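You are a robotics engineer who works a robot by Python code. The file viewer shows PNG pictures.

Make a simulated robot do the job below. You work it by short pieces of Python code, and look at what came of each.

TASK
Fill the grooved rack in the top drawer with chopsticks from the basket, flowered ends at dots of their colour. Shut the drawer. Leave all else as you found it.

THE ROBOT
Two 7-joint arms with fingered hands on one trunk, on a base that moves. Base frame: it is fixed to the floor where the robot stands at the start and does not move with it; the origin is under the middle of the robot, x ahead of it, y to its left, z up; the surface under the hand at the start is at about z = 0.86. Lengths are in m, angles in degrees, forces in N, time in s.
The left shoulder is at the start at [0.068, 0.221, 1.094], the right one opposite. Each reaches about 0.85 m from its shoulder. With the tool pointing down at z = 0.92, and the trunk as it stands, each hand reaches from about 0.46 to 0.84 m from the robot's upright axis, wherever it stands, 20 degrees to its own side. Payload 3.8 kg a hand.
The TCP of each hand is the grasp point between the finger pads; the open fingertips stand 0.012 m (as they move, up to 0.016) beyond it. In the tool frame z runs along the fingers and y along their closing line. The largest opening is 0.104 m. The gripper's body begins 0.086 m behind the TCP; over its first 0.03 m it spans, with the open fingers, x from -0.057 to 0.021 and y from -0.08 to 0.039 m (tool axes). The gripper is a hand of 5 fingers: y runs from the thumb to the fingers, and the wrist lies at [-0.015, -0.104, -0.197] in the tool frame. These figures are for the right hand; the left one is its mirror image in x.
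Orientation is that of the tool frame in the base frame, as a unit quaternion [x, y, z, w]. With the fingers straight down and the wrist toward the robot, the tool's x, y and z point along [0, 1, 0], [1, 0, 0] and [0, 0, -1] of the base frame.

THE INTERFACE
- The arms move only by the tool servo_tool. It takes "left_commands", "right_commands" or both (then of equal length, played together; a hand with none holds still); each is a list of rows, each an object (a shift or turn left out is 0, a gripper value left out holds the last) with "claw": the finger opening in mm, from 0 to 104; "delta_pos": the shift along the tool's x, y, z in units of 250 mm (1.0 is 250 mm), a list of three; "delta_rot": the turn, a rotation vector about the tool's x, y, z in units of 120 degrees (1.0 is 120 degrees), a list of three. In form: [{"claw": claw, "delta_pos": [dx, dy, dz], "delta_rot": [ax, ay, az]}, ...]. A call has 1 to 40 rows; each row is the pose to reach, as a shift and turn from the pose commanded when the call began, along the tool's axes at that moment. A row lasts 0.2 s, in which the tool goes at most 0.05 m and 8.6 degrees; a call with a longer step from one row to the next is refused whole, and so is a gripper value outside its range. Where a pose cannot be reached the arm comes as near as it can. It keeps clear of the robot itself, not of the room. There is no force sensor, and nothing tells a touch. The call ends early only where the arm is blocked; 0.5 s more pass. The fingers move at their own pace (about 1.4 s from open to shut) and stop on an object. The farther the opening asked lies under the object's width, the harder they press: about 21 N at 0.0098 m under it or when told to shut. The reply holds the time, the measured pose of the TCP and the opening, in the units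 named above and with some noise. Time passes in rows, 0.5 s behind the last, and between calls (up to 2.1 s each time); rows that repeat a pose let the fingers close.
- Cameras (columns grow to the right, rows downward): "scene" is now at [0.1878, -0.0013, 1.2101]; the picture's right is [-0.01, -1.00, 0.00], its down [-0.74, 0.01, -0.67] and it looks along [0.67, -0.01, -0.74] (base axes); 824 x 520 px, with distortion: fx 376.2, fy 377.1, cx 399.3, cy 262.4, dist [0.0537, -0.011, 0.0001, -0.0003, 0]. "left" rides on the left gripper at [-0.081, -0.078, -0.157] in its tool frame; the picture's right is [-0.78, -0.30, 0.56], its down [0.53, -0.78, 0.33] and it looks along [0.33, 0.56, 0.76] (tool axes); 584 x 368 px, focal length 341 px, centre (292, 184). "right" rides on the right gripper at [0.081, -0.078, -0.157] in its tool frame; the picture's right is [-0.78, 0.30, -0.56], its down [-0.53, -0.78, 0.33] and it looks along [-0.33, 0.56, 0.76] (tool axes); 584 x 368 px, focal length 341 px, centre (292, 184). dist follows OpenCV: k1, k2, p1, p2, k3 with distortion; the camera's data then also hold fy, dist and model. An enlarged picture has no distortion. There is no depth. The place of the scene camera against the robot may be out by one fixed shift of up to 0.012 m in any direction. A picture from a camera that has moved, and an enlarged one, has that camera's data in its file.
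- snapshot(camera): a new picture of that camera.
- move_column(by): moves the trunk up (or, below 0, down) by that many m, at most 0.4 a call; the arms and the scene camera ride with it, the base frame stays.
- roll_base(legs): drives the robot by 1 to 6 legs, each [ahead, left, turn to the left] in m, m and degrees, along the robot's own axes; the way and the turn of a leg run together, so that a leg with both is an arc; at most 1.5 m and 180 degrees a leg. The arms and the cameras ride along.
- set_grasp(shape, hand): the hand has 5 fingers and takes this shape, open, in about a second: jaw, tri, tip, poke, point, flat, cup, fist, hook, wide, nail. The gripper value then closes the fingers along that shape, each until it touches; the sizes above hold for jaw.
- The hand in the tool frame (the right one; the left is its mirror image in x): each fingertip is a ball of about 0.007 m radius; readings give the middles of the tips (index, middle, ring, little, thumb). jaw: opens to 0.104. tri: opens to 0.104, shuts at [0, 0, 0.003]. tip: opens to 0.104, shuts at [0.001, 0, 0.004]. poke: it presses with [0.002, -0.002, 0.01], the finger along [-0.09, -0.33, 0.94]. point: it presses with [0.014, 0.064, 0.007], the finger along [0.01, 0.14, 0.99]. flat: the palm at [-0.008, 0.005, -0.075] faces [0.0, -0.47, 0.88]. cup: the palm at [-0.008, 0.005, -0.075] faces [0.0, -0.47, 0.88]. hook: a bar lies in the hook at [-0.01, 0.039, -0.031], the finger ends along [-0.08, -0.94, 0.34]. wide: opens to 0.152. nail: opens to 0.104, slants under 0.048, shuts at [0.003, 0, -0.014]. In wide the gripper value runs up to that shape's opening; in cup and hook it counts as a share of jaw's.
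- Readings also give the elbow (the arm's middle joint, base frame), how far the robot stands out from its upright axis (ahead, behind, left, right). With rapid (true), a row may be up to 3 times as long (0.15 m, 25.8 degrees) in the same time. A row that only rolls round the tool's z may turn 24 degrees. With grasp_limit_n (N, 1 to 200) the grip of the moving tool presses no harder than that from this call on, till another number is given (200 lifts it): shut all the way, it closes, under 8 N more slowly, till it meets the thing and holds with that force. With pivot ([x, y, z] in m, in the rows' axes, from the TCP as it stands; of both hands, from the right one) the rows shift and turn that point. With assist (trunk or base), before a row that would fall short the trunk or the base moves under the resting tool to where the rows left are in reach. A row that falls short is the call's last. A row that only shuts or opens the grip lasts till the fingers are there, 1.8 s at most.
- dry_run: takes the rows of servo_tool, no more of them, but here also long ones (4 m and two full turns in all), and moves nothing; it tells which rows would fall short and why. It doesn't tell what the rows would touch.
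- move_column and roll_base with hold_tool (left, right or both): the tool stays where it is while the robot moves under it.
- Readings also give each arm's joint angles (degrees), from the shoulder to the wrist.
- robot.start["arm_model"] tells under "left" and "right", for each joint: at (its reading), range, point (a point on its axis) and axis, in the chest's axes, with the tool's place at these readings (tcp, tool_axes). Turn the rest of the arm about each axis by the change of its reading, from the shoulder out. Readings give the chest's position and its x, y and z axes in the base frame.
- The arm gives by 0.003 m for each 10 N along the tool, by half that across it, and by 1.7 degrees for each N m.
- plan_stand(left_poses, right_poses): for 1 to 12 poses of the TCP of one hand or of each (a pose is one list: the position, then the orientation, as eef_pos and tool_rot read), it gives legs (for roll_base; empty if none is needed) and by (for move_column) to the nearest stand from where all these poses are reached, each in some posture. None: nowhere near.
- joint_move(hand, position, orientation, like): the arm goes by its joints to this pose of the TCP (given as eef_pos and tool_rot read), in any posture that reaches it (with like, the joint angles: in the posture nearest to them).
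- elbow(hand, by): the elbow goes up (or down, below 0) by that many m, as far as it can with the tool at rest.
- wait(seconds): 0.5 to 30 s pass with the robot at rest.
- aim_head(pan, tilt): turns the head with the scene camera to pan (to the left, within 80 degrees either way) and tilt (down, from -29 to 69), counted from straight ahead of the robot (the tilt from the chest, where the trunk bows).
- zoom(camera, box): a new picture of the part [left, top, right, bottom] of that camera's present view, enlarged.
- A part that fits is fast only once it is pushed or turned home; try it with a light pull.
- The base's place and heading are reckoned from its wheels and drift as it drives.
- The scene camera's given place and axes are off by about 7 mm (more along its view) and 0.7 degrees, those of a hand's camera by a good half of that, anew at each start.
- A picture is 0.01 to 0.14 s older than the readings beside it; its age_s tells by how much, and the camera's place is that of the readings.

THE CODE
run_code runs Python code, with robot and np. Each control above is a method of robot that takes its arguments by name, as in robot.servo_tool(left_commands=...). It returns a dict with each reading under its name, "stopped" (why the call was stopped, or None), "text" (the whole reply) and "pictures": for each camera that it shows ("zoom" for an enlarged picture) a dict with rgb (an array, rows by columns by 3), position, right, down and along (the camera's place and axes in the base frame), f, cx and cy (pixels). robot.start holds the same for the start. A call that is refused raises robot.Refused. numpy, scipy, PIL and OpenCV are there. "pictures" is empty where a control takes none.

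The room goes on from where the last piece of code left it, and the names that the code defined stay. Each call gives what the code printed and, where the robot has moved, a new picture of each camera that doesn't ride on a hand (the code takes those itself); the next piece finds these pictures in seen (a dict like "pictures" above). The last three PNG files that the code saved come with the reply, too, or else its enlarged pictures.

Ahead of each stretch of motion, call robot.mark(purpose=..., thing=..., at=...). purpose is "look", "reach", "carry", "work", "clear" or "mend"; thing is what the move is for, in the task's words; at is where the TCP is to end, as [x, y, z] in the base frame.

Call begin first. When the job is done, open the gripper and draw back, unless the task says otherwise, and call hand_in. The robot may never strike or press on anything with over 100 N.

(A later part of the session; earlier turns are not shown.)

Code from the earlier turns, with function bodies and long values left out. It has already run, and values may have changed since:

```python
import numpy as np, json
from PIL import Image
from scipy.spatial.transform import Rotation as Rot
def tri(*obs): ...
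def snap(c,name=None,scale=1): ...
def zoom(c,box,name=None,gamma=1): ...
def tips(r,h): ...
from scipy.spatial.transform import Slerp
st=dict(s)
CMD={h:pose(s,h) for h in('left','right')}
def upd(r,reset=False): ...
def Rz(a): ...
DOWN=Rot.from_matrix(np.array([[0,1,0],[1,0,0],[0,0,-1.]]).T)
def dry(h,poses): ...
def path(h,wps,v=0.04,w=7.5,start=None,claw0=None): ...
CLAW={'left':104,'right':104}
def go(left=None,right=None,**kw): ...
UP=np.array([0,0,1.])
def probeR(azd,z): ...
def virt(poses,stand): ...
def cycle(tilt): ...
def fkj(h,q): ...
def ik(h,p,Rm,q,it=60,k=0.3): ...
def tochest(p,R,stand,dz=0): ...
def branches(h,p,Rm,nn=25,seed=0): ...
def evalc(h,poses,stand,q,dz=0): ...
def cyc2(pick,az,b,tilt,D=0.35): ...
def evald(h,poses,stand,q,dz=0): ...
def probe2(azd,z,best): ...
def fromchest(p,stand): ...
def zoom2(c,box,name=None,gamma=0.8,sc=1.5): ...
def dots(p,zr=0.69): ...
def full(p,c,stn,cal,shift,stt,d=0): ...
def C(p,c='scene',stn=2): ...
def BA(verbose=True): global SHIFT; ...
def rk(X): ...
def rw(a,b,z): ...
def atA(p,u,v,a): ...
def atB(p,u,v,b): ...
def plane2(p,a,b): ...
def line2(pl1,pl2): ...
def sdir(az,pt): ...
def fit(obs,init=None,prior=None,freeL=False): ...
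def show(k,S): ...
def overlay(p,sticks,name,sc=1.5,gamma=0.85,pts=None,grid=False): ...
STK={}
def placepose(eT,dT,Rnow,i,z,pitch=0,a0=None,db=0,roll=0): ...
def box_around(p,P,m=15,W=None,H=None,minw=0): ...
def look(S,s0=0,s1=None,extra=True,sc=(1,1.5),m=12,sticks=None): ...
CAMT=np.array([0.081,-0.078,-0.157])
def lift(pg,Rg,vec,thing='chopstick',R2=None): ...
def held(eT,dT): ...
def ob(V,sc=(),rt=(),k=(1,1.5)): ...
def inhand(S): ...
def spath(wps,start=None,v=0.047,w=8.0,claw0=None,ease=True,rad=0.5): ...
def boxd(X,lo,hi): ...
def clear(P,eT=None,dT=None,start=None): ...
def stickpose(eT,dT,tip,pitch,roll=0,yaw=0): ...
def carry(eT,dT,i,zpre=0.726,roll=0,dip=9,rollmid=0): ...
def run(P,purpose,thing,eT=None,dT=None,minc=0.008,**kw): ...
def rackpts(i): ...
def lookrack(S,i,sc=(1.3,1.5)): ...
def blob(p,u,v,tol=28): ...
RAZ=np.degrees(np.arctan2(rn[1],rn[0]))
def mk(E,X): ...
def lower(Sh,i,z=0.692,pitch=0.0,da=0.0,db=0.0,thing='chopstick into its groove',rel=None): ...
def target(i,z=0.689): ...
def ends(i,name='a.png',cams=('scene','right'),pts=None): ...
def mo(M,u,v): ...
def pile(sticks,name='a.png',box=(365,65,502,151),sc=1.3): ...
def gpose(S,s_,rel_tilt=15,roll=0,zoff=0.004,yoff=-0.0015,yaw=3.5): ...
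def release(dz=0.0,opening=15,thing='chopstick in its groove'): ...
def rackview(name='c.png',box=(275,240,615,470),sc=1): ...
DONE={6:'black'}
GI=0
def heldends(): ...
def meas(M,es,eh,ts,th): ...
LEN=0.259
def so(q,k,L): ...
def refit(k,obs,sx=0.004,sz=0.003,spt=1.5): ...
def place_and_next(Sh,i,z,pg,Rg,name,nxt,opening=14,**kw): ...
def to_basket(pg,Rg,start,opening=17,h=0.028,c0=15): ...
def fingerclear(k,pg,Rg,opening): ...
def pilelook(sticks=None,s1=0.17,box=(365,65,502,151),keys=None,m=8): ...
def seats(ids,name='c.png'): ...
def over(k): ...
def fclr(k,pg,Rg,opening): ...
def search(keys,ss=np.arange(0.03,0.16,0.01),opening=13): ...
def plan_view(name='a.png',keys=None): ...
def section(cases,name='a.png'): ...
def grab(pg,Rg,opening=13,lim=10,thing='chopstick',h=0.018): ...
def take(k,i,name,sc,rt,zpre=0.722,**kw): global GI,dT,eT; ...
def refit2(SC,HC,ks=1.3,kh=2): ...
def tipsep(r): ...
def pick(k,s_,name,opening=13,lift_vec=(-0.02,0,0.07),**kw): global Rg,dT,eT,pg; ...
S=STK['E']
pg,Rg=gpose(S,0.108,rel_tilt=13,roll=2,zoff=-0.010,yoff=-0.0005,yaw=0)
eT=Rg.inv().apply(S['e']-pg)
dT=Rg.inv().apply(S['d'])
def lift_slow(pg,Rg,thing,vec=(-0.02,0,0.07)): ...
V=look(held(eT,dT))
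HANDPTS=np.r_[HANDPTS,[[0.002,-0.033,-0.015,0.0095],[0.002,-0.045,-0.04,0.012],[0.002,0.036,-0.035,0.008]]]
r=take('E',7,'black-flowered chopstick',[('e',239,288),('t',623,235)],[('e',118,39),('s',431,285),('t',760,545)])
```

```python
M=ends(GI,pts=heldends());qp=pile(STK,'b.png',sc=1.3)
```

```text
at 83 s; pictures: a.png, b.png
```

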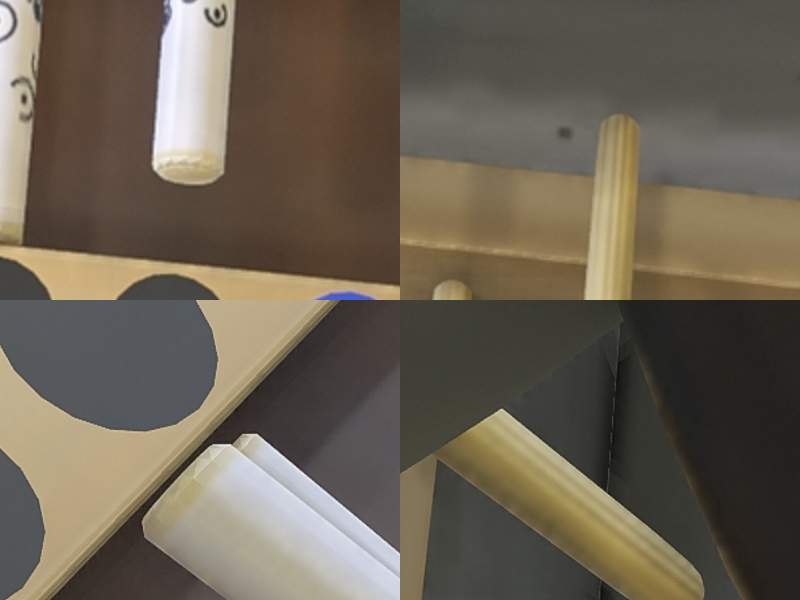

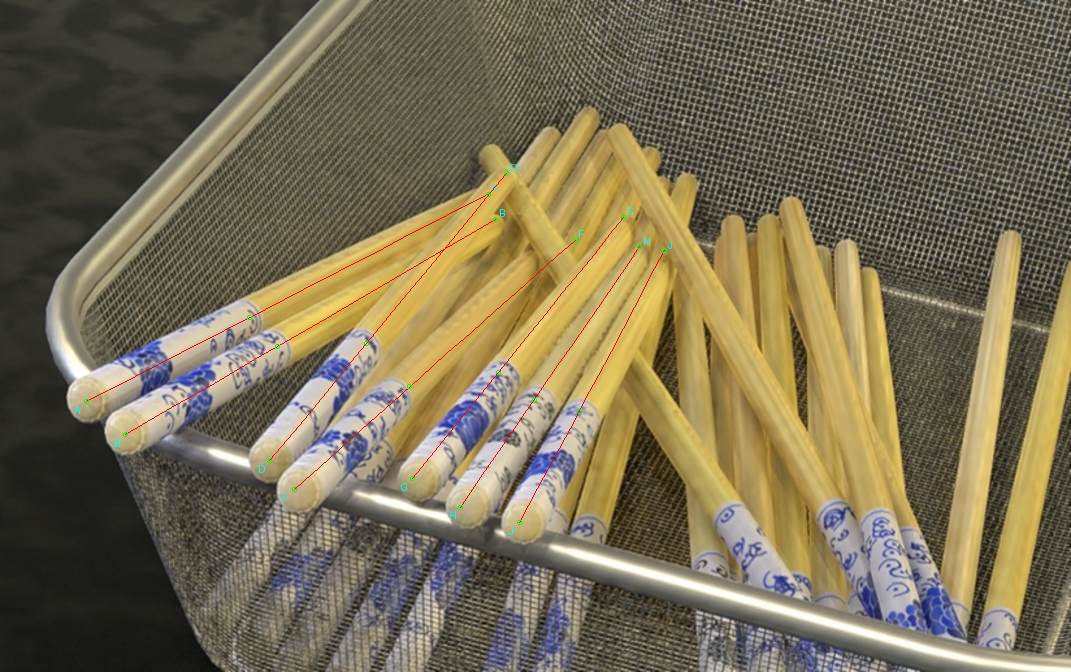

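```python
Sh=meas(M,(188,168),(185,484),(619,118),(692,590));eT,dT=inhand(Sh)
def place_switch(Sh,i,z,pg,Rg,name,nxt,shape,opening=17,o2=17,**kw):
    P=lower(Sh,i,z,thing=name+' into its groove',**kw);p,R,_=P[-1]
    r=go(right=P+[(p,R,opening)])
    q_=rk(p);g_=rk(pg);Rm=Rz(RAZ-4)*Rz(90)*DOWN;bb=lambda u:q_[1]+(g_[1]-q_[1])*u
    Rm2=Slerp([0,1],Rot.concatenate([Rm,Rg]))(0.3)
    P=[(p+UP*0.008,R,opening)]+spath([(p+UP*0.04,R,opening,0.035),(rw(0.115,bb(0.15),0.86),Rm,60),(rw(0.15,bb(0.35),0.93),Rm,85),(rw(0.21,bb(0.55),0.975),Rm2,104)],start=(p+UP*0.008,R),claw0=opening)
    r=run(P,'clear',name)
    if r is None: return
    robot.mark(purpose='reach',thing=nxt+' in the basket',at=[float(v) for v in pg])
    upd(robot.set_grasp(shape=shape,hand='right'));CLAW['right']=104
    pre=pg+UP*0.028
    P=spath([(rw(0.28,bb(0.8),1.012),Rg,60,0.035),(rw(g_[0]-0.035,bb(1),max(1.005,pre[2]+0.025)),Rg,25,0.035),(pre,Rg,o2,0.025)],claw0=104)
    return run(P,'reach',nxt+' in the basket')
S=STK['J'];pg,Rg=gpose(S,0.10,roll=12,zoff=0.003);pg=pg+[0,-0.009,0]
r=place_switch(Sh,GI,0.6995,pg,Rg,'black-flowered chopstick','blue-flowered chopstick','tip',o2=14)
DONE[GI]='black'
```

```text
end [ 0.0112 -0.1385  0.7159] 0.0001 tip [ 0.269  -0.1412  0.7307] 0.0004 L 0.2583 fit [ 0.0108 -0.1384  0.7158] [ 0.2693 -0.1413  0.7312] cost 0.5 groove b -0.1394
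in tool: dir [-0.9881 -0.0228  0.1522] yaw -1.3 tilt 8.8 grip at 0.1099 nearest [-0.0015 -0.0046 -0.0102]
turn [-0.2  3.4  0.6] shift [ 0.0001  0.0005 -0.024 ]
right at [0.3374 0.3182 0.688 ] err [-0.0014  0.0011 -0.0012] rot err [-0.32 -0.33  0.1 ] gap 0.017 q [96.2, 73.3, -123.7, 118.3, 68.3, -19.7, -15.7] elbow [0.2722, -0.0513, 1.0731]
t 85.6 stopped None
9 rows {'hand-counter': 0.039} every row is in reach
right at [0.4291 0.3126 0.9731] err [ 0.0003  0.0011 -0.0019] rot err [-0.34  0.12  0.28] gap 0.0941 q [118.1, 79.4, -97.3, 109.5, 114.0, -61.6, -28.8] elbow [0.2509, -0.0767, 1.1174]
t 87.9 stopped None
8 rows {'hand-rim': 0.027} every row is in reach
right at [0.6076 0.3136 0.9579] err [ 0.0006 -0.0002 -0.0007] rot err [-0.37  0.02  0.23] gap 0.0155 q [111.3, 60.0, -99.3, 64.8, 130.7, -58.4, -52.8] elbow [0.3084, 0.0084, 1.123]
t 91.0 stopped None
at 91 s; pictures: scene
```

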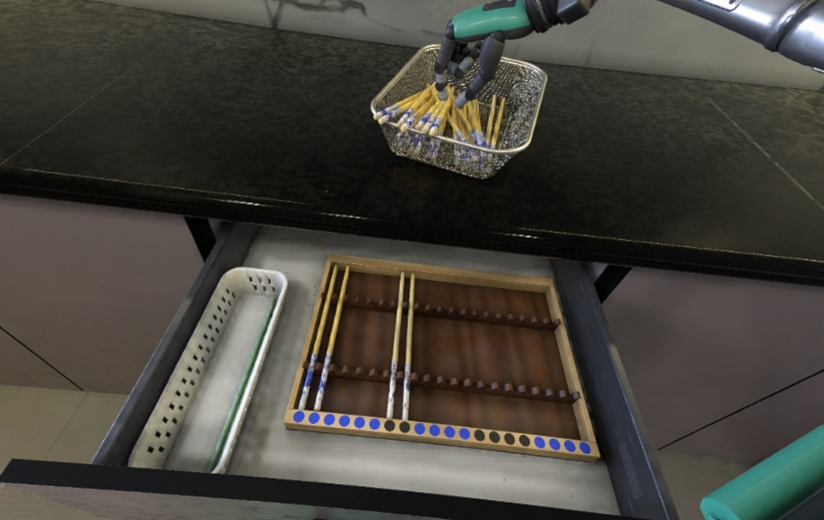

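```python
q,h=pilelook(keys=['F','G','H','J']);seats([7])
```

```text
at 91 s; pictures: a.png, b.png, c.png
```

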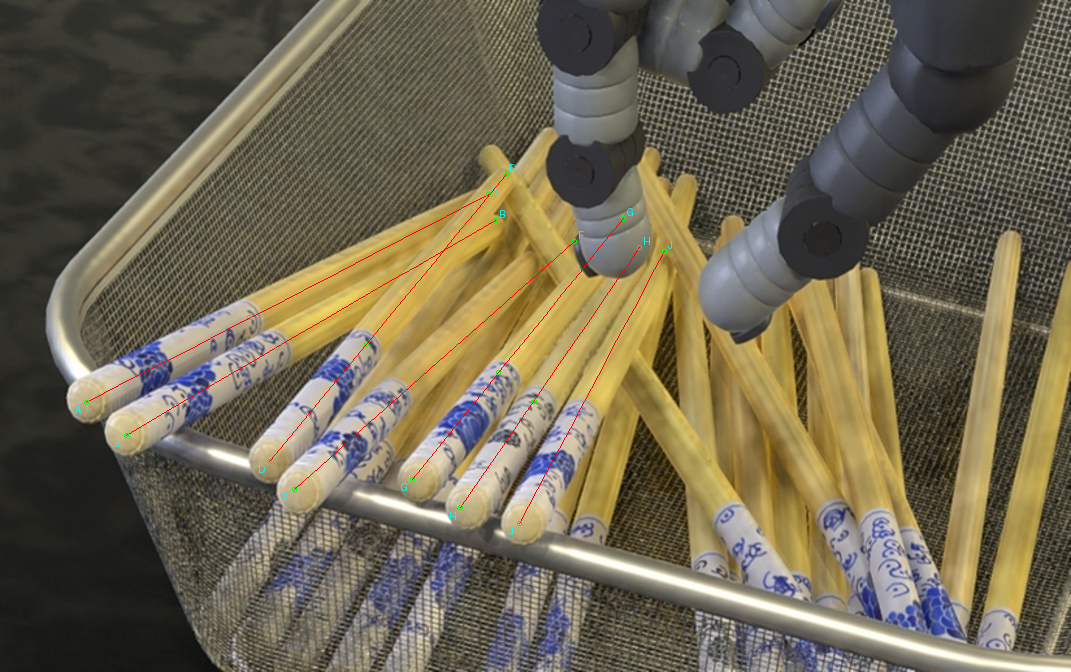

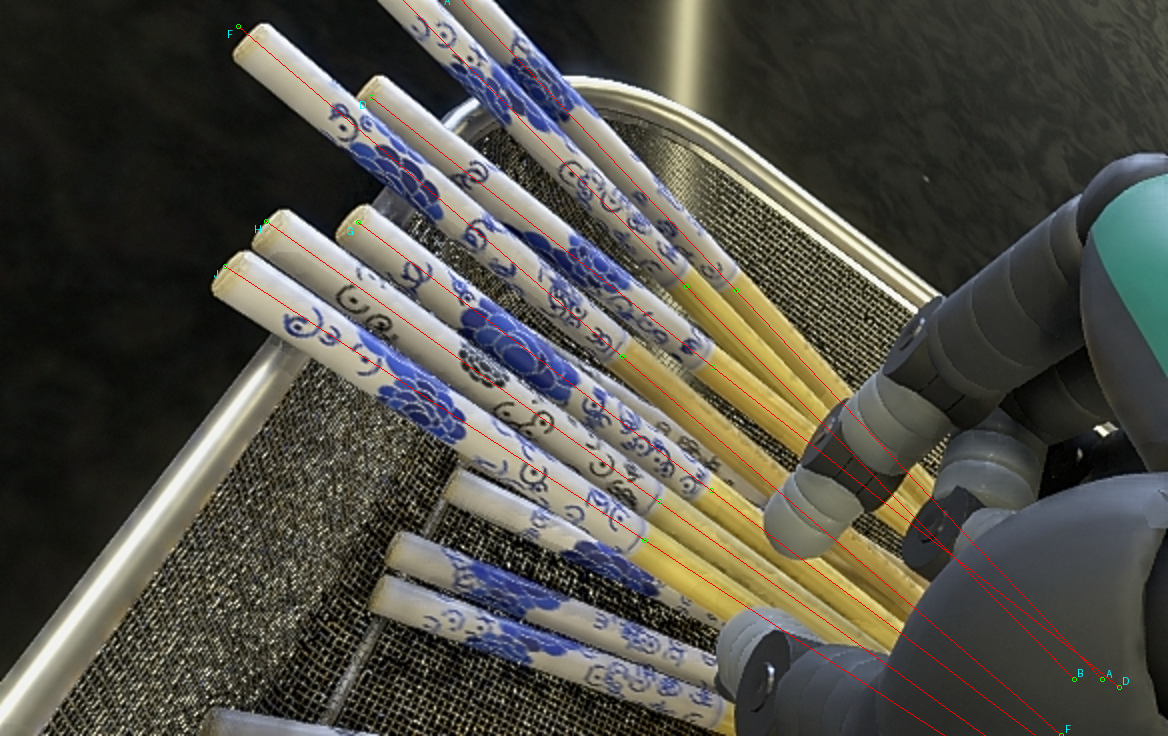

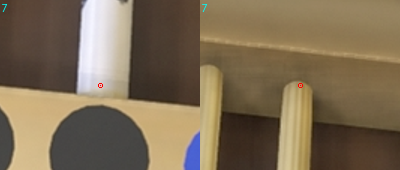

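```python
refit2(dict(G=[('e',421,480),('s',503,376),('o',570,295)],H=[('e',467,507),('s',538,402),('o',615,292)],J=[('e',524,523),('s',580,414),('o',655,275)]),
dict(G=[('e',351,222),('s',704,481),('o',870,614)],H=[('e',268,228),('s',655,500),('o',840,625)],J=[('e',229,272),('s',640,540),('o',740,603)]))
def ballT(sc,hc):
    X,e=tri(so(q,1.3,[('e',*sc)])[0][0:1]+so(q,1.3,[('e',*sc)])[0][2:],so(h,2,[('e',*hc)])[0][0:1]+so(h,2,[('e',*hc)])[0][2:])
    p,R=CMD['right'];print(X,e,'tool',R.inv().apply(X-p));return R.inv().apply(X-p)
IT=ballT((612,242),(807,518));TT=ballT((736,293),(757,652));print(st['right_fingertips'])
def secframe(S,s_):
    X0=S['e']+S['d']*s_;l=np.cross(UP,S['d']);l/=np.linalg.norm(l);return X0,l,np.cross(S['d'],l)
def insec(k,s_):
    S=STK[k];X0,l,u=secframe(S,s_);out={}
    for j,T in STK.items():
        t=((X0-T['e'])@S['d'])/(T['d']@S['d']);X=T['e']+T['d']*t
        if j!=k and -0.005<t<LEN+0.005 and abs((X-X0)@l)<0.04: out[j]=(round((X-X0)@l*1000,1),round((X-X0)@u*1000,1))
    return out
print(insec('J',0.10))
```

```text
G end [0.5232 0.3502 0.9498] az -7.8 pitch -13.4 L 0.2590 cost 3.0 tip [0.7728 0.3159 0.8898]
H end [0.5125 0.3413 0.9516] az -7.2 pitch -13.2 L 0.2590 cost 3.2 tip [0.7627 0.3099 0.8924]
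J end [0.5104 0.3313 0.9516] az -5.8 pitch -14.1 L 0.2590 cost 0.5 tip [0.7603 0.3059 0.8885]
[0.61   0.3229 0.957 ] [0.0006, 0.0006] tool [-0.001   0.0091  0.0034]
[0.6035 0.298  0.9536] [0.0002, 0.0002] tool [ 0.0001 -0.0169  0.0019]
[[0.0008, 0.0105, 0.0027], [-0.0093, -0.0041, -0.0476], [-0.0253, -0.0073, -0.0551], [-0.036, -0.0084, -0.0633], [-0.0005, -0.015, 0.0016]]
{'F': (np.float64(29.5), np.float64(2.2)), 'G': (np.float64(17.0), np.float64(2.0)), 'H': (np.float64(7.9), np.float64(1.8))}
at 91 s; pictures: none, as the robot has not moved
```

```python
def wedge(k,s_,pts,roll=12,opening=None,which=None,rel_tilt=15,thing='chopstick'):
    S=STK[k];X0,l,u=secframe(S,s_);_,Rg=gpose(S,s_,roll=roll,rel_tilt=rel_tilt);F=IT if which is None else which
    P=[(X0+l*a/1000+u*b_/1000-Rg.apply(F),Rg,opening) for a,b_ in pts]
    t=dry('right',P).split('\n')[0];assert t.startswith('every'),t
    robot.mark(purpose='reach',thing=thing,at=[float(v) for v in P[-1][0]])
    return go(right=P)
r=wedge('J',0.10,[(3.5,20),(3.5,12),(3.5,8),(3,5),(2,2.5)],thing='blue-flowered chopstick')
print(r['right_fingertips'][0],r['right_fingertips'][4])
V=look(STK['J'],0.0,0.14,m=15,sticks={})
```

```text
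right at [0.6055 0.3152 0.9351] err [0.0008 0.0009 0.0038] rot err [ 0.18 -0.34  0.07] gap 0.0148 q [108.3, 60.8, -98.7, 66.4, 130.8, -55.4, -53.9] elbow [0.3075, 0.0035, 1.1133]
t 92.4 stopped None
[0.0003, 0.0151, 0.0041] [-0.0006, -0.0157, 0.0031]
at 92 s; pictures: scene, a.png, b.png
```

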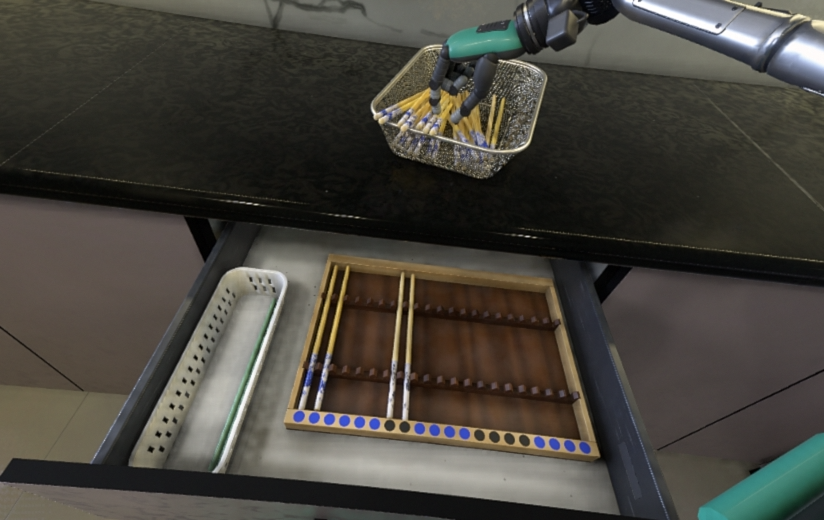

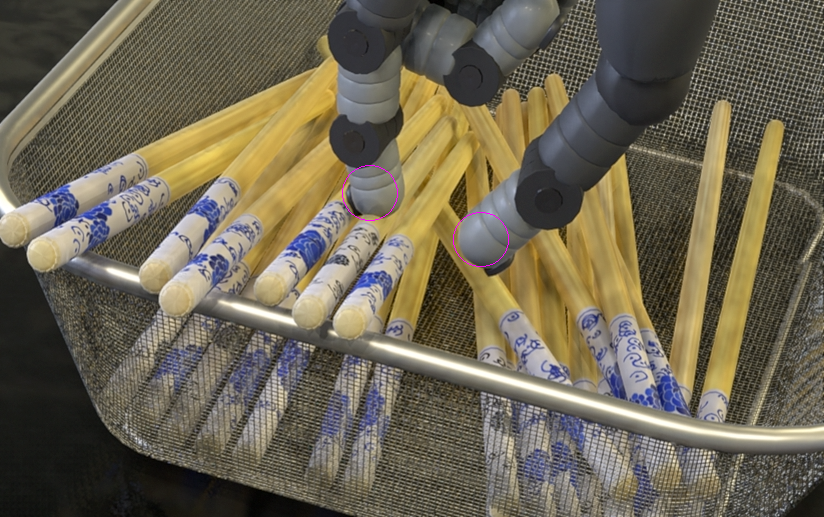

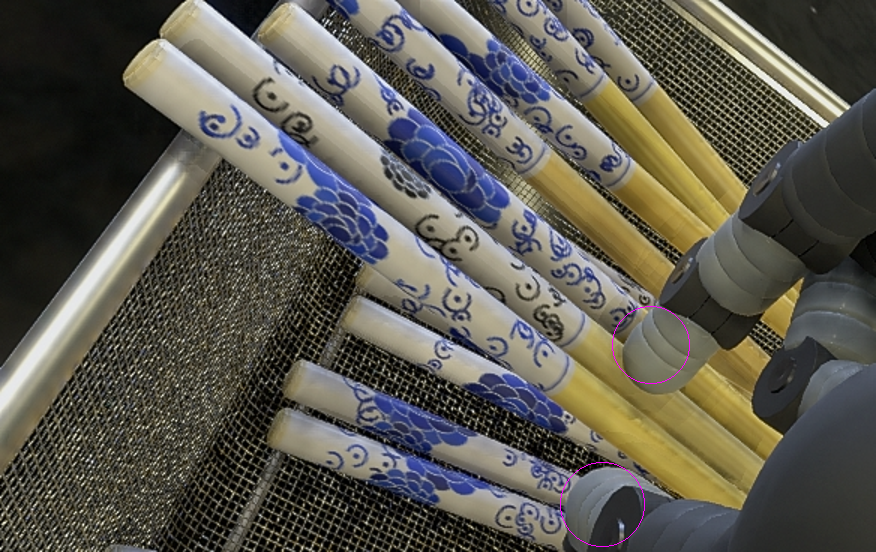

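```python
print(dry('right',[(*CMD['right'],None)]))
q=C(zoom('scene',(365,65,502,151)));overlay(q,{k:STK[k] for k in'GHJ'},'a.png',1.3)
p=C(snap('right'),'right');h=C(zoom('right',box_around(p,np.array([STK['J']['e']+STK['J']['d']*0.04,STK['G']['e']+STK['G']['d']*0.13,tips(st,'right')[4]]),25)),'right');overlay(h,{k:STK[k] for k in'GHJ'},'b.png',1.5)
raw=robot.snapshot(camera='right')['pictures']['right'];print(raw['position'],CMD['right'][0]+CMD['right'][1].apply(CAMT))
```

```text
every row is in reach
right fingertips at the last pose, as now bent (base frame): [[0.607, 0.33, 0.93], [0.61, 0.3, 0.977], [0.625, 0.293, 0.984], [0.635, 0.288, 0.991], [0.601, 0.3, 0.925]]
[0.5029 0.228  1.0769] [0.5033 0.2279 1.0712]
at 92 s; pictures: scene, a.png, b.png
```

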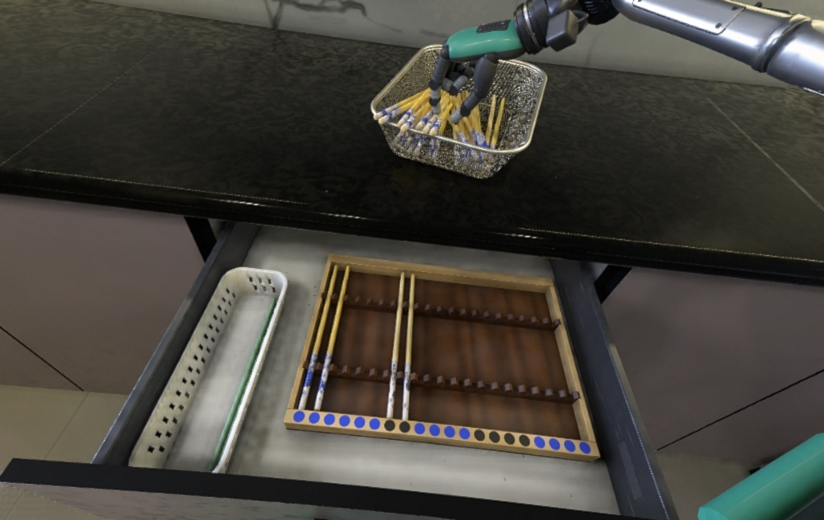

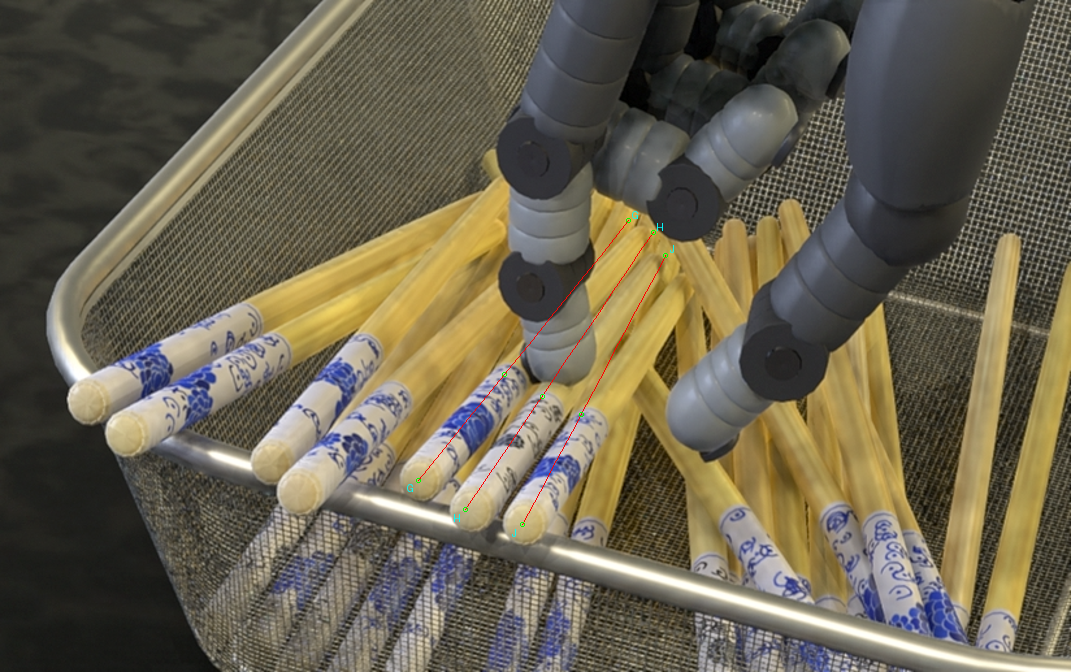

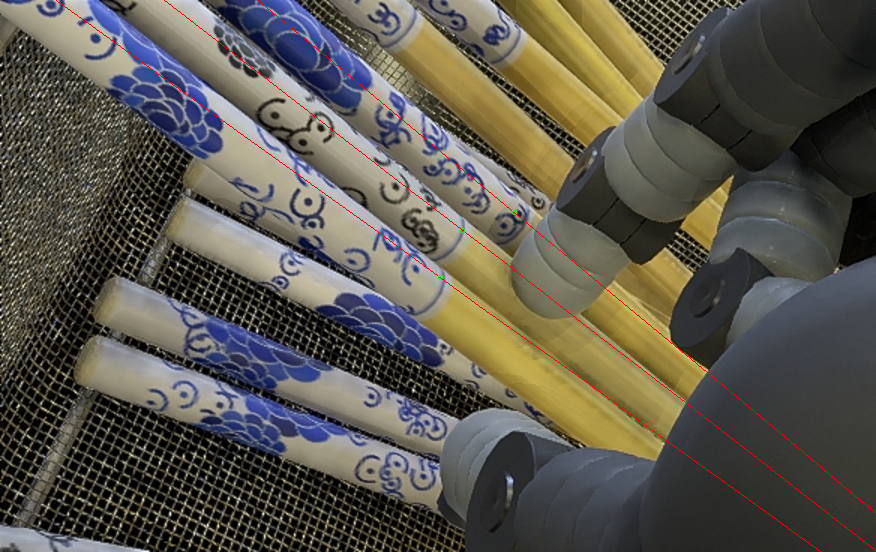

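```python
S=STK['J'];X0,l,u=secframe(S,0.10);_,Rg=gpose(S,0.10,roll=20)
p,R=CMD['right'];p1=X0+l*0.002+u*0.018-Rg.apply(TT)
robot.mark(purpose='mend',thing='blue-flowered chopstick',at=[float(v) for v in p1])
r=go(right=[(p+UP*0.012,R,None),((p+p1)/2+UP*0.014,Slerp([0,1],Rot.concatenate([R,Rg]))(0.6),None),(p1,Rg,None)])
print(r['right_fingertips'][0],r['right_fingertips'][4])
```

```text
right at [0.6141 0.3387 0.9529] err [-0.0013  0.0007  0.001 ] rot err [-0.27 -0.17  0.14] gap 0.0138 q [105.2, 60.2, -94.4, 65.2, 135.5, -51.5, -55.7] elbow [0.3077, 0.0079, 1.1087]
t 93.6 stopped None
[0.0015, 0.0142, 0.0041] [-0.0006, -0.0157, 0.0031]
at 94 s; pictures: scene
```

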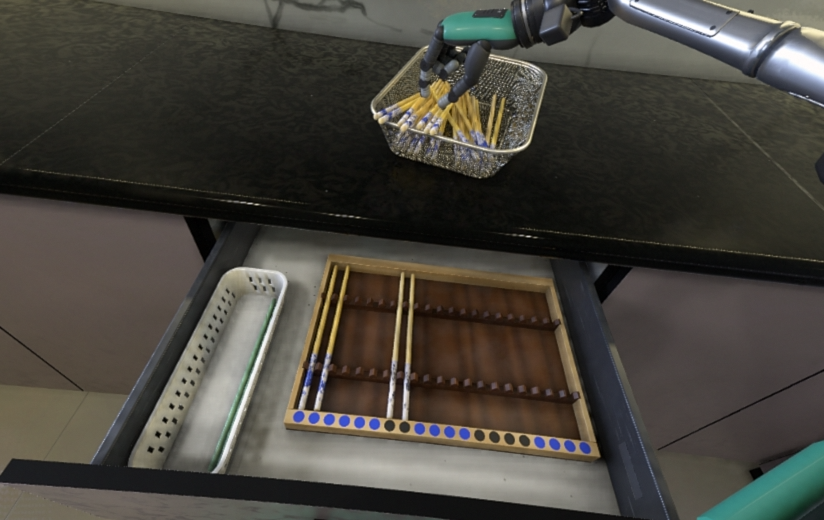

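```python
q,h=pilelook({k:STK[k] for k in'GHJ'},keys=['F','G','H','J'])
```

```text
at 94 s; pictures: a.png, b.png
```

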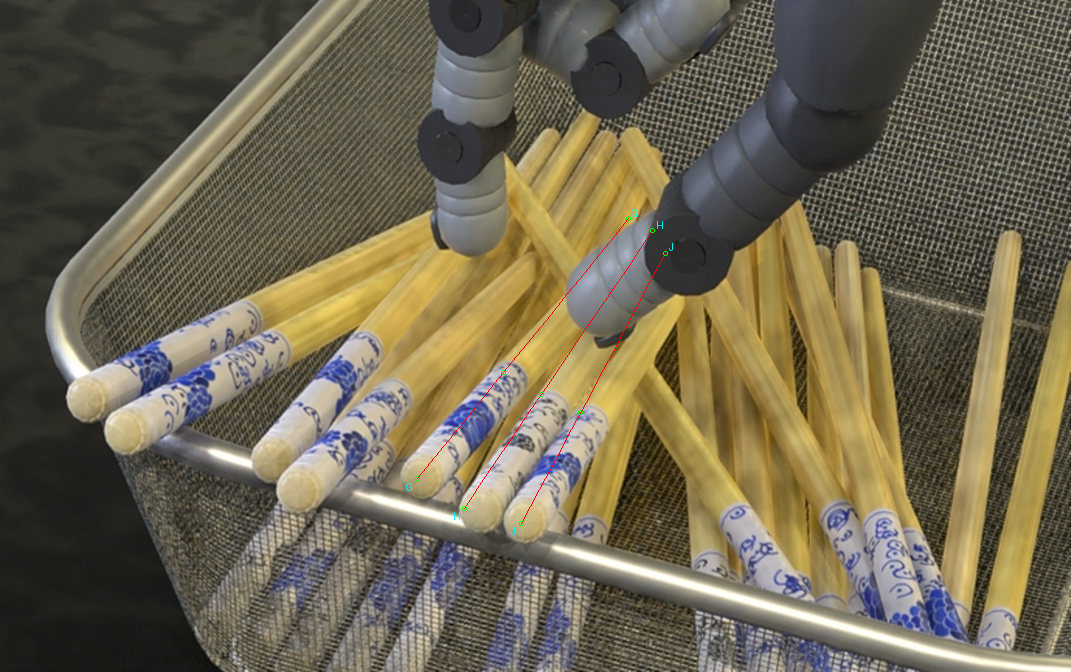

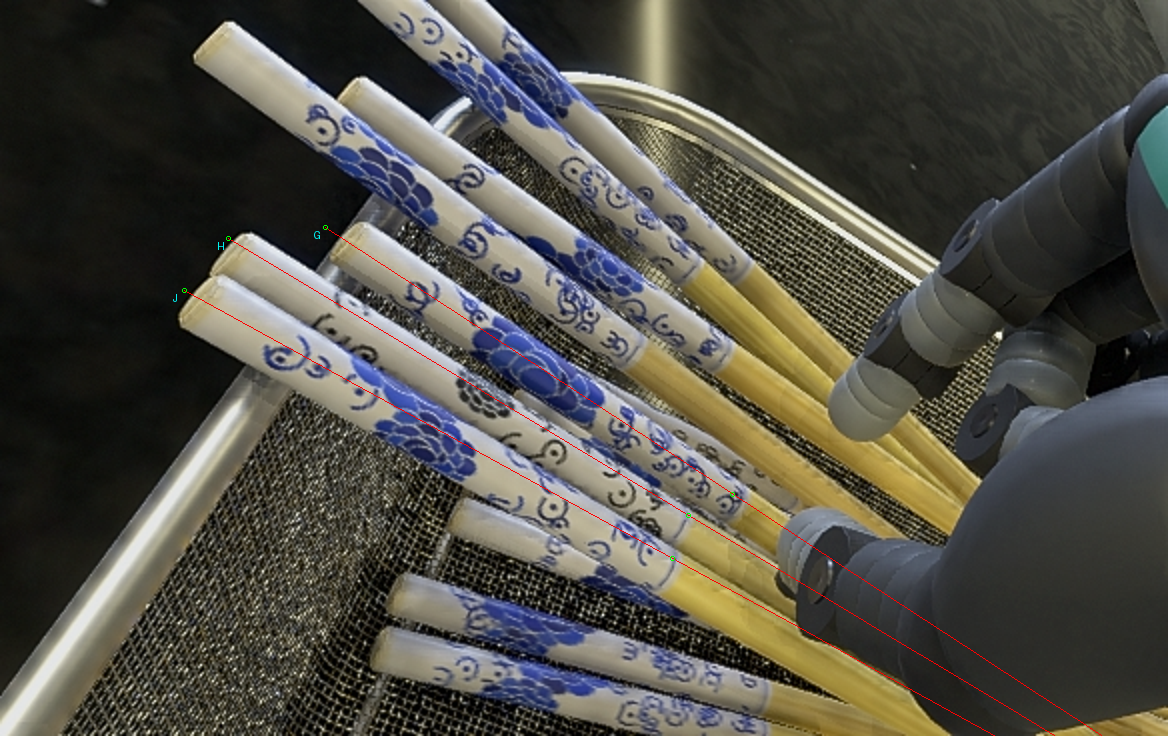

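```python
refit2(dict(G=[('e',422,478),('s',508,374),('o',555,322)],H=[('e',481,511),('s',548,403),('o',580,358)],J=[('e',526,520),('s',587,417),('o',660,315)]),
dict(G=[('e',347,243),('s',737,505),('o',775,530)],H=[('e',228,254),('s',688,531),('o',770,580)],J=[('e',196,302),('s',672,574),('o',880,690)]))
IT2=ballT((473,221),(865,406));TT2=ballT((604,297),(818,549));print(insec('J',0.10))
r=wedge('J',0.10,[(1.5,13.5),(1.5,11),(-2.5,10.7),(-6.5,10.6),(-10.5,10.3),(-14.5,9.3),(-18,8.5)],roll=20,which=(TT+TT2)/2,thing='blue-flowered chopstick')
print(r['right_fingertips'][0],r['right_fingertips'][4])
q,h=pilelook({k:STK[k] for k in'GHJ'},keys=['G','H','J'])
```

```text
G end [0.5261 0.3499 0.9485] az -8.2 pitch -13.8 L 0.2590 cost 0.3 tip [0.775  0.314  0.8866]
H end [0.5128 0.3388 0.9514] az -6.7 pitch -14.1 L 0.2590 cost 0.4 tip [0.7623 0.3093 0.8884]
J end [0.5117 0.331  0.9514] az -7.2 pitch -14.4 L 0.2590 cost 1.8 tip [0.7605 0.2995 0.8868]
[0.6195 0.3499 0.9528] [0.0006, 0.0006] tool [-0.0011  0.0122  0.003 ]
[0.6123 0.3225 0.9452] [0.0006, 0.0006] tool [-0.0009 -0.0171  0.0013]
{'F': (np.float64(32.0), np.float64(2.5)), 'G': (np.float64(19.1), np.float64(1.1)), 'H': (np.float64(8.7), np.float64(0.7))}
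right at [0.6104 0.317  0.9424] err [-0.0011  0.0012  0.0008] rot err [ 0.11 -0.07 -0.01] gap 0.0118 q [106.3, 64.1, -97.7, 68.6, 137.9, -49.5, -56.7] elbow [0.301, -0.0098, 1.1049]
t 95.3 stopped None
[0.0015, 0.0142, 0.0041] [-0.0002, -0.0151, 0.0031]
at 95 s; pictures: scene, a.png, b.png
```

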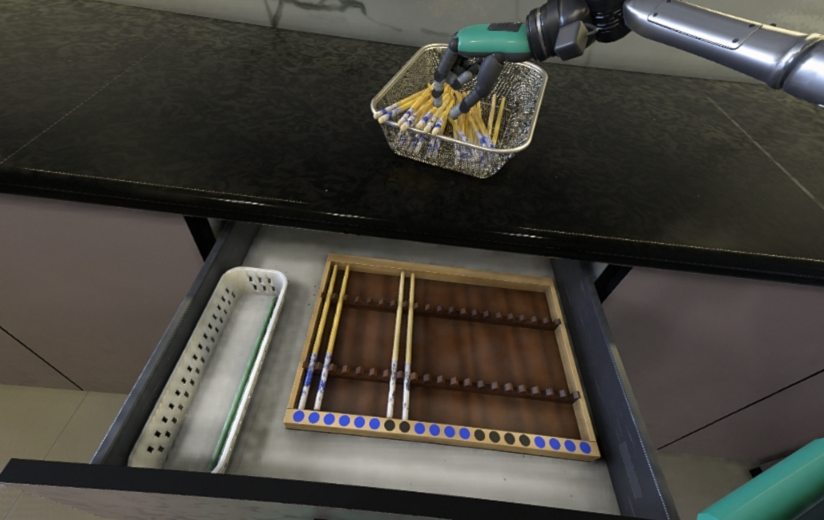

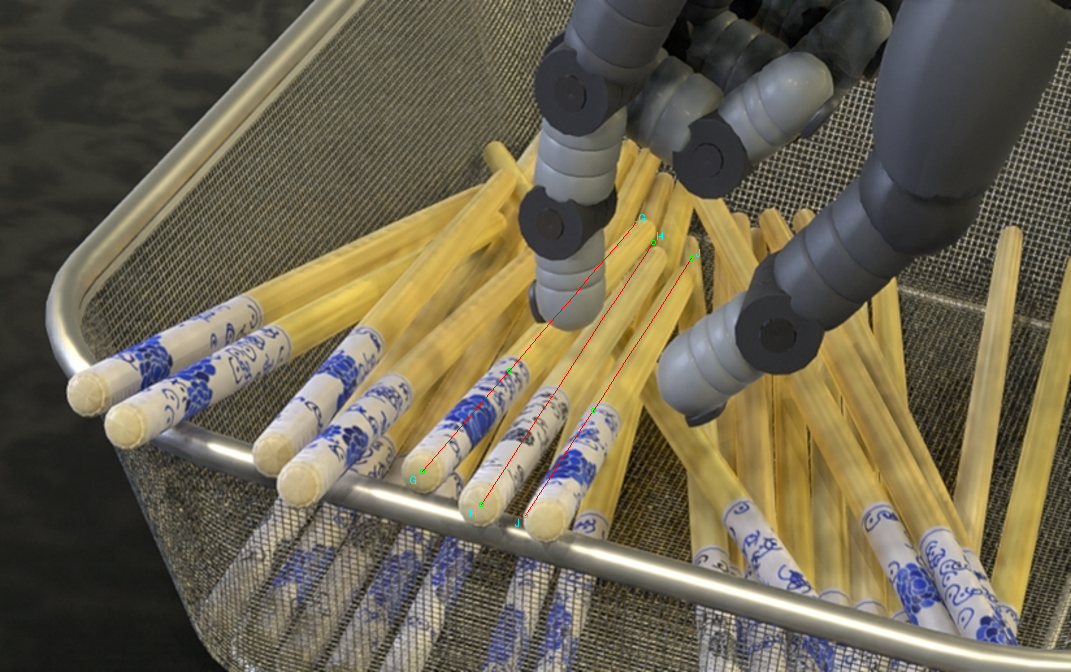

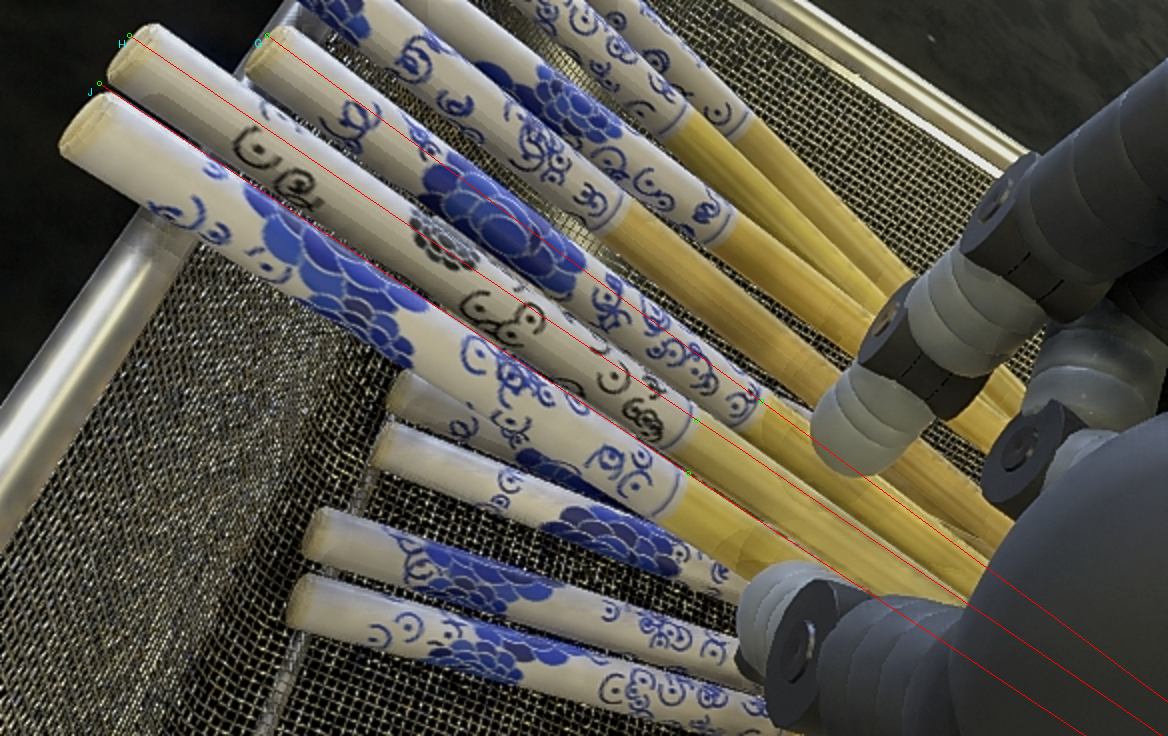

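```python
refit2(dict(G=[('e',421,470),('s',510,372),('t',649,227)],H=[('e',481,505),('s',549,400),('t',658,253)],J=[('e',547,519),('s',601,417),('o',660,315)]),
dict(G=[('e',268,53),('s',757,415),('o',800,447)],H=[('e',131,55),('s',690,436),('o',900,576)],J=[('e',86,124),('s',675,494),('o',740,540)]))
for s_ in(0.06,0.08,0.10,0.12): print(s_,insec('J',s_))
def wedge3(k,s_,pts,roll=12,which=None,rel_tilt=15,thing='chopstick',purpose='reach'):
    S=STK[k];X0,l,u=secframe(S,s_);_,Rg=gpose(S,s_,roll=roll,rel_tilt=rel_tilt);F=IT if which is None else which
    P=[(X0+l*a/1000+u*b_/1000+S['d']*c/1000-Rg.apply(F),Rg,None) for a,b_,c in pts]
    p,R=CMD['right']
    if np.degrees((R.inv()*Rg).magnitude())>8.4: P=[((p+P[0][0])/2+UP*0.002,Slerp([0,1],Rot.concatenate([R,Rg]))(0.5),None)]+P
    t=dry('right',P).split('\n')[0];assert t.startswith('every'),t
    robot.mark(purpose=purpose,thing=thing,at=[float(v) for v in P[-1][0]])
    r=go(right=P);print(r['right_fingertips'][0],r['right_fingertips'][4]);return r
gl,gu=insec('J',0.10)['H'];m_=gl/2-0.5
r=wedge3('J',0.10,[(m_,13,6),(m_,9.5,4),(m_,7,-1),(m_-0.3,4.5,-6),(m_-0.8,2.5,-11),(m_-1.2,1,-14)],roll=12,which=IT2,thing='blue-flowered chopstick')
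q,h=pilelook({k:STK[k] for k in'GHJ'},keys=['G','H','J'])
```

```text
G end [0.5269 0.3499 0.9471] az -9.0 pitch -13.6 L 0.2590 cost 4.6 tip [0.7755 0.3105 0.886 ]
H end [0.5135 0.3388 0.95  ] az -7.1 pitch -14.3 L 0.2590 cost 4.4 tip [0.7626 0.3077 0.8859]
J end [0.5117 0.3271 0.9507] az -5.7 pitch -15.9 L 0.2590 cost 2.3 tip [0.7595 0.3023 0.8796]
0.06 {'F': (np.float64(35.9), np.float64(4.7)), 'G': (np.float64(21.6), np.float64(1.9)), 'H': (np.float64(10.4), np.float64(1.2))}
0.08 {'F': (np.float64(34.6), np.float64(5.3)), 'G': (np.float64(20.5), np.float64(2.7)), 'H': (np.float64(9.9), np.float64(1.7))}
0.1 {'F': (np.float64(33.3), np.float64(5.9)), 'G': (np.float64(19.4), np.float64(3.5)), 'H': (np.float64(9.4), np.float64(2.3))}
0.12 {'F': (np.float64(32.0), np.float64(6.5)), 'G': (np.float64(18.2), np.float64(4.3)), 'H': (np.float64(9.0), np.float64(2.8))}
right at [0.5919 0.3109 0.9339] err [0.001  0.0012 0.0051] rot err [ 0.19 -0.41 -0.33] gap 0.0143 q [109.1, 63.2, -99.7, 70.0, 131.1, -55.2, -52.0] elbow [0.3027, -0.0052, 1.1141]
t 97.1 stopped None
[0.0001, 0.015, 0.0033] [0.0, -0.0152, 0.004]
at 97 s; pictures: scene, a.png, b.png
```

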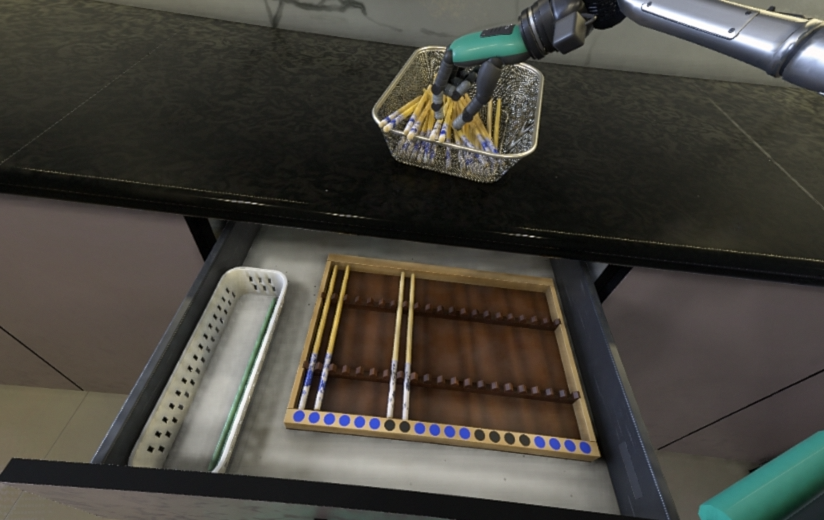

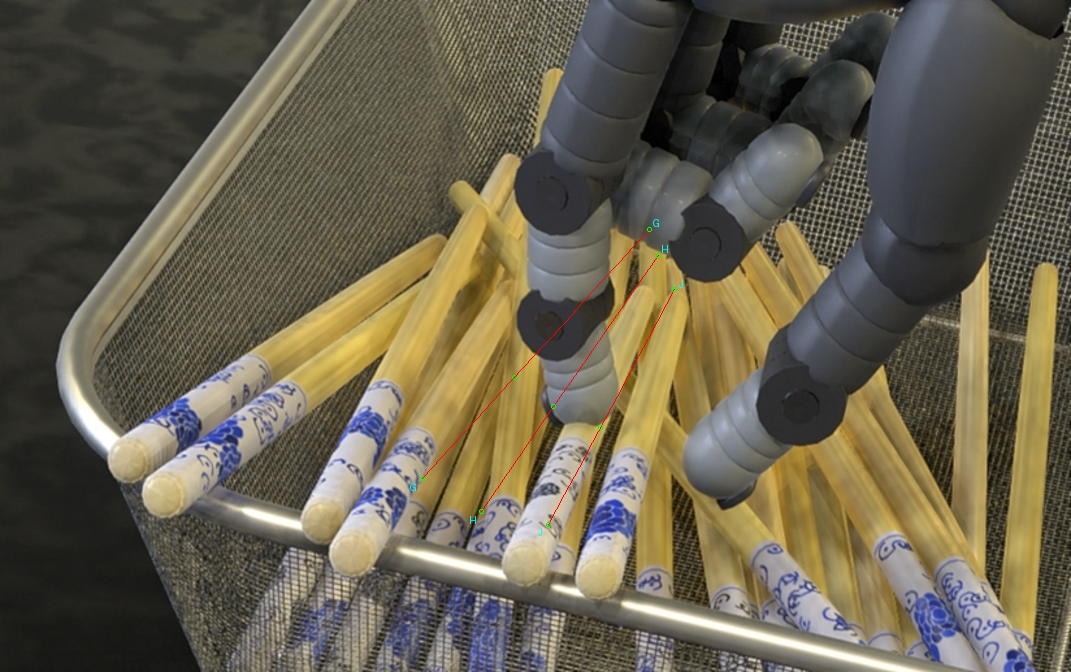

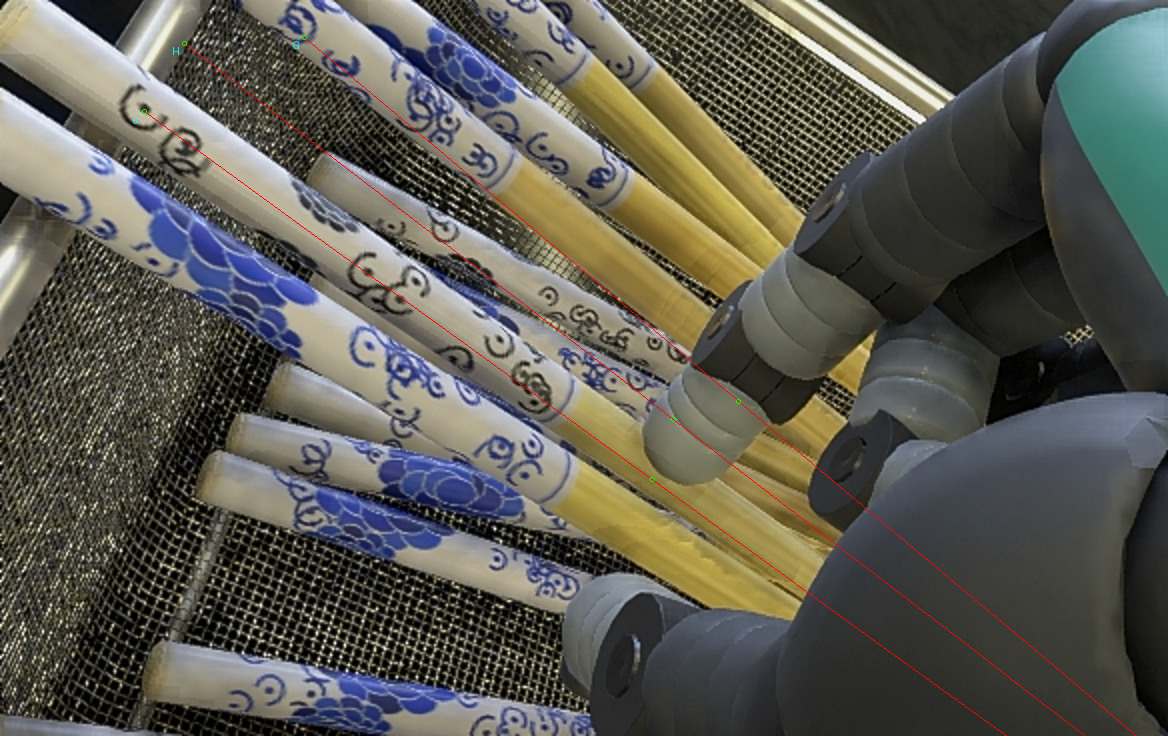

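```python
p,R=CMD['right'];S=STK['J'];_,Rg=gpose(S,0.10,roll=-3);Rg=Rz(5)*Rg
p1=p+UP*0.027+[0.003,-0.011,0]
robot.mark(purpose='mend',thing='blue-flowered chopstick',at=[float(v) for v in p1])
sl=Slerp([0,1],Rot.concatenate([R,Rg]))
r=go(right=[(p+UP*0.011,R,None),(p+UP*0.022+[0.001,-0.005,0],sl(0.5),None),(p1,Rg,None)])
print(r['right_fingertips'][0],r['right_fingertips'][4])
```

```text
right at [0.5931 0.2974 0.9552] err [-0.0008 -0.0013 -0.0006] rot err [-0.09 -0.19 -0.27] gap 0.0116 q [114.3, 52.7, -101.2, 57.3, 123.8, -73.7, -54.6] elbow [0.3184, 0.046, 1.1364]
t 98.1 stopped None
[-0.0002, 0.0141, 0.004] [0.0, -0.0152, 0.004]
at 98 s; pictures: scene
```

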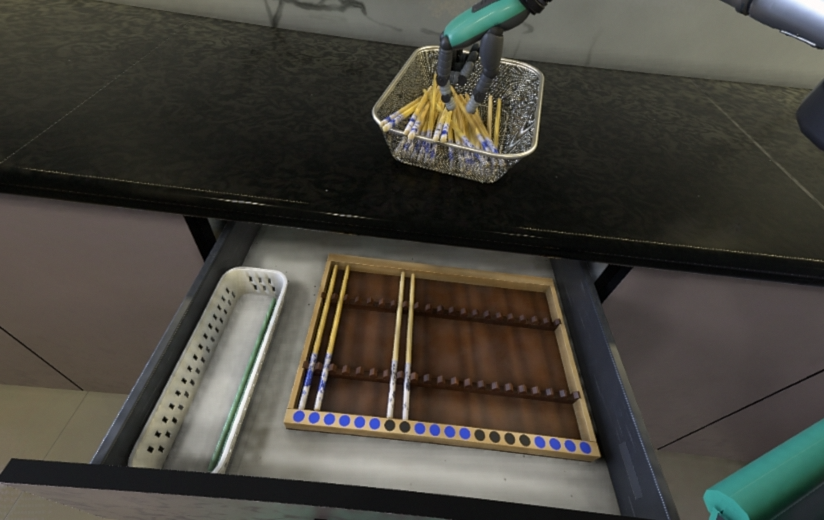

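```python
BOX=(368,72,505,158)
q,h=pilelook({},box=BOX,keys=['D','F','H','J'],m=25)
qb=C(zoom('scene',(355,30,565,190)));im=Image.fromarray(qb['rgb']);im.save('c.png')
```

```text
at 98 s; pictures: a.png, b.png, c.png
```

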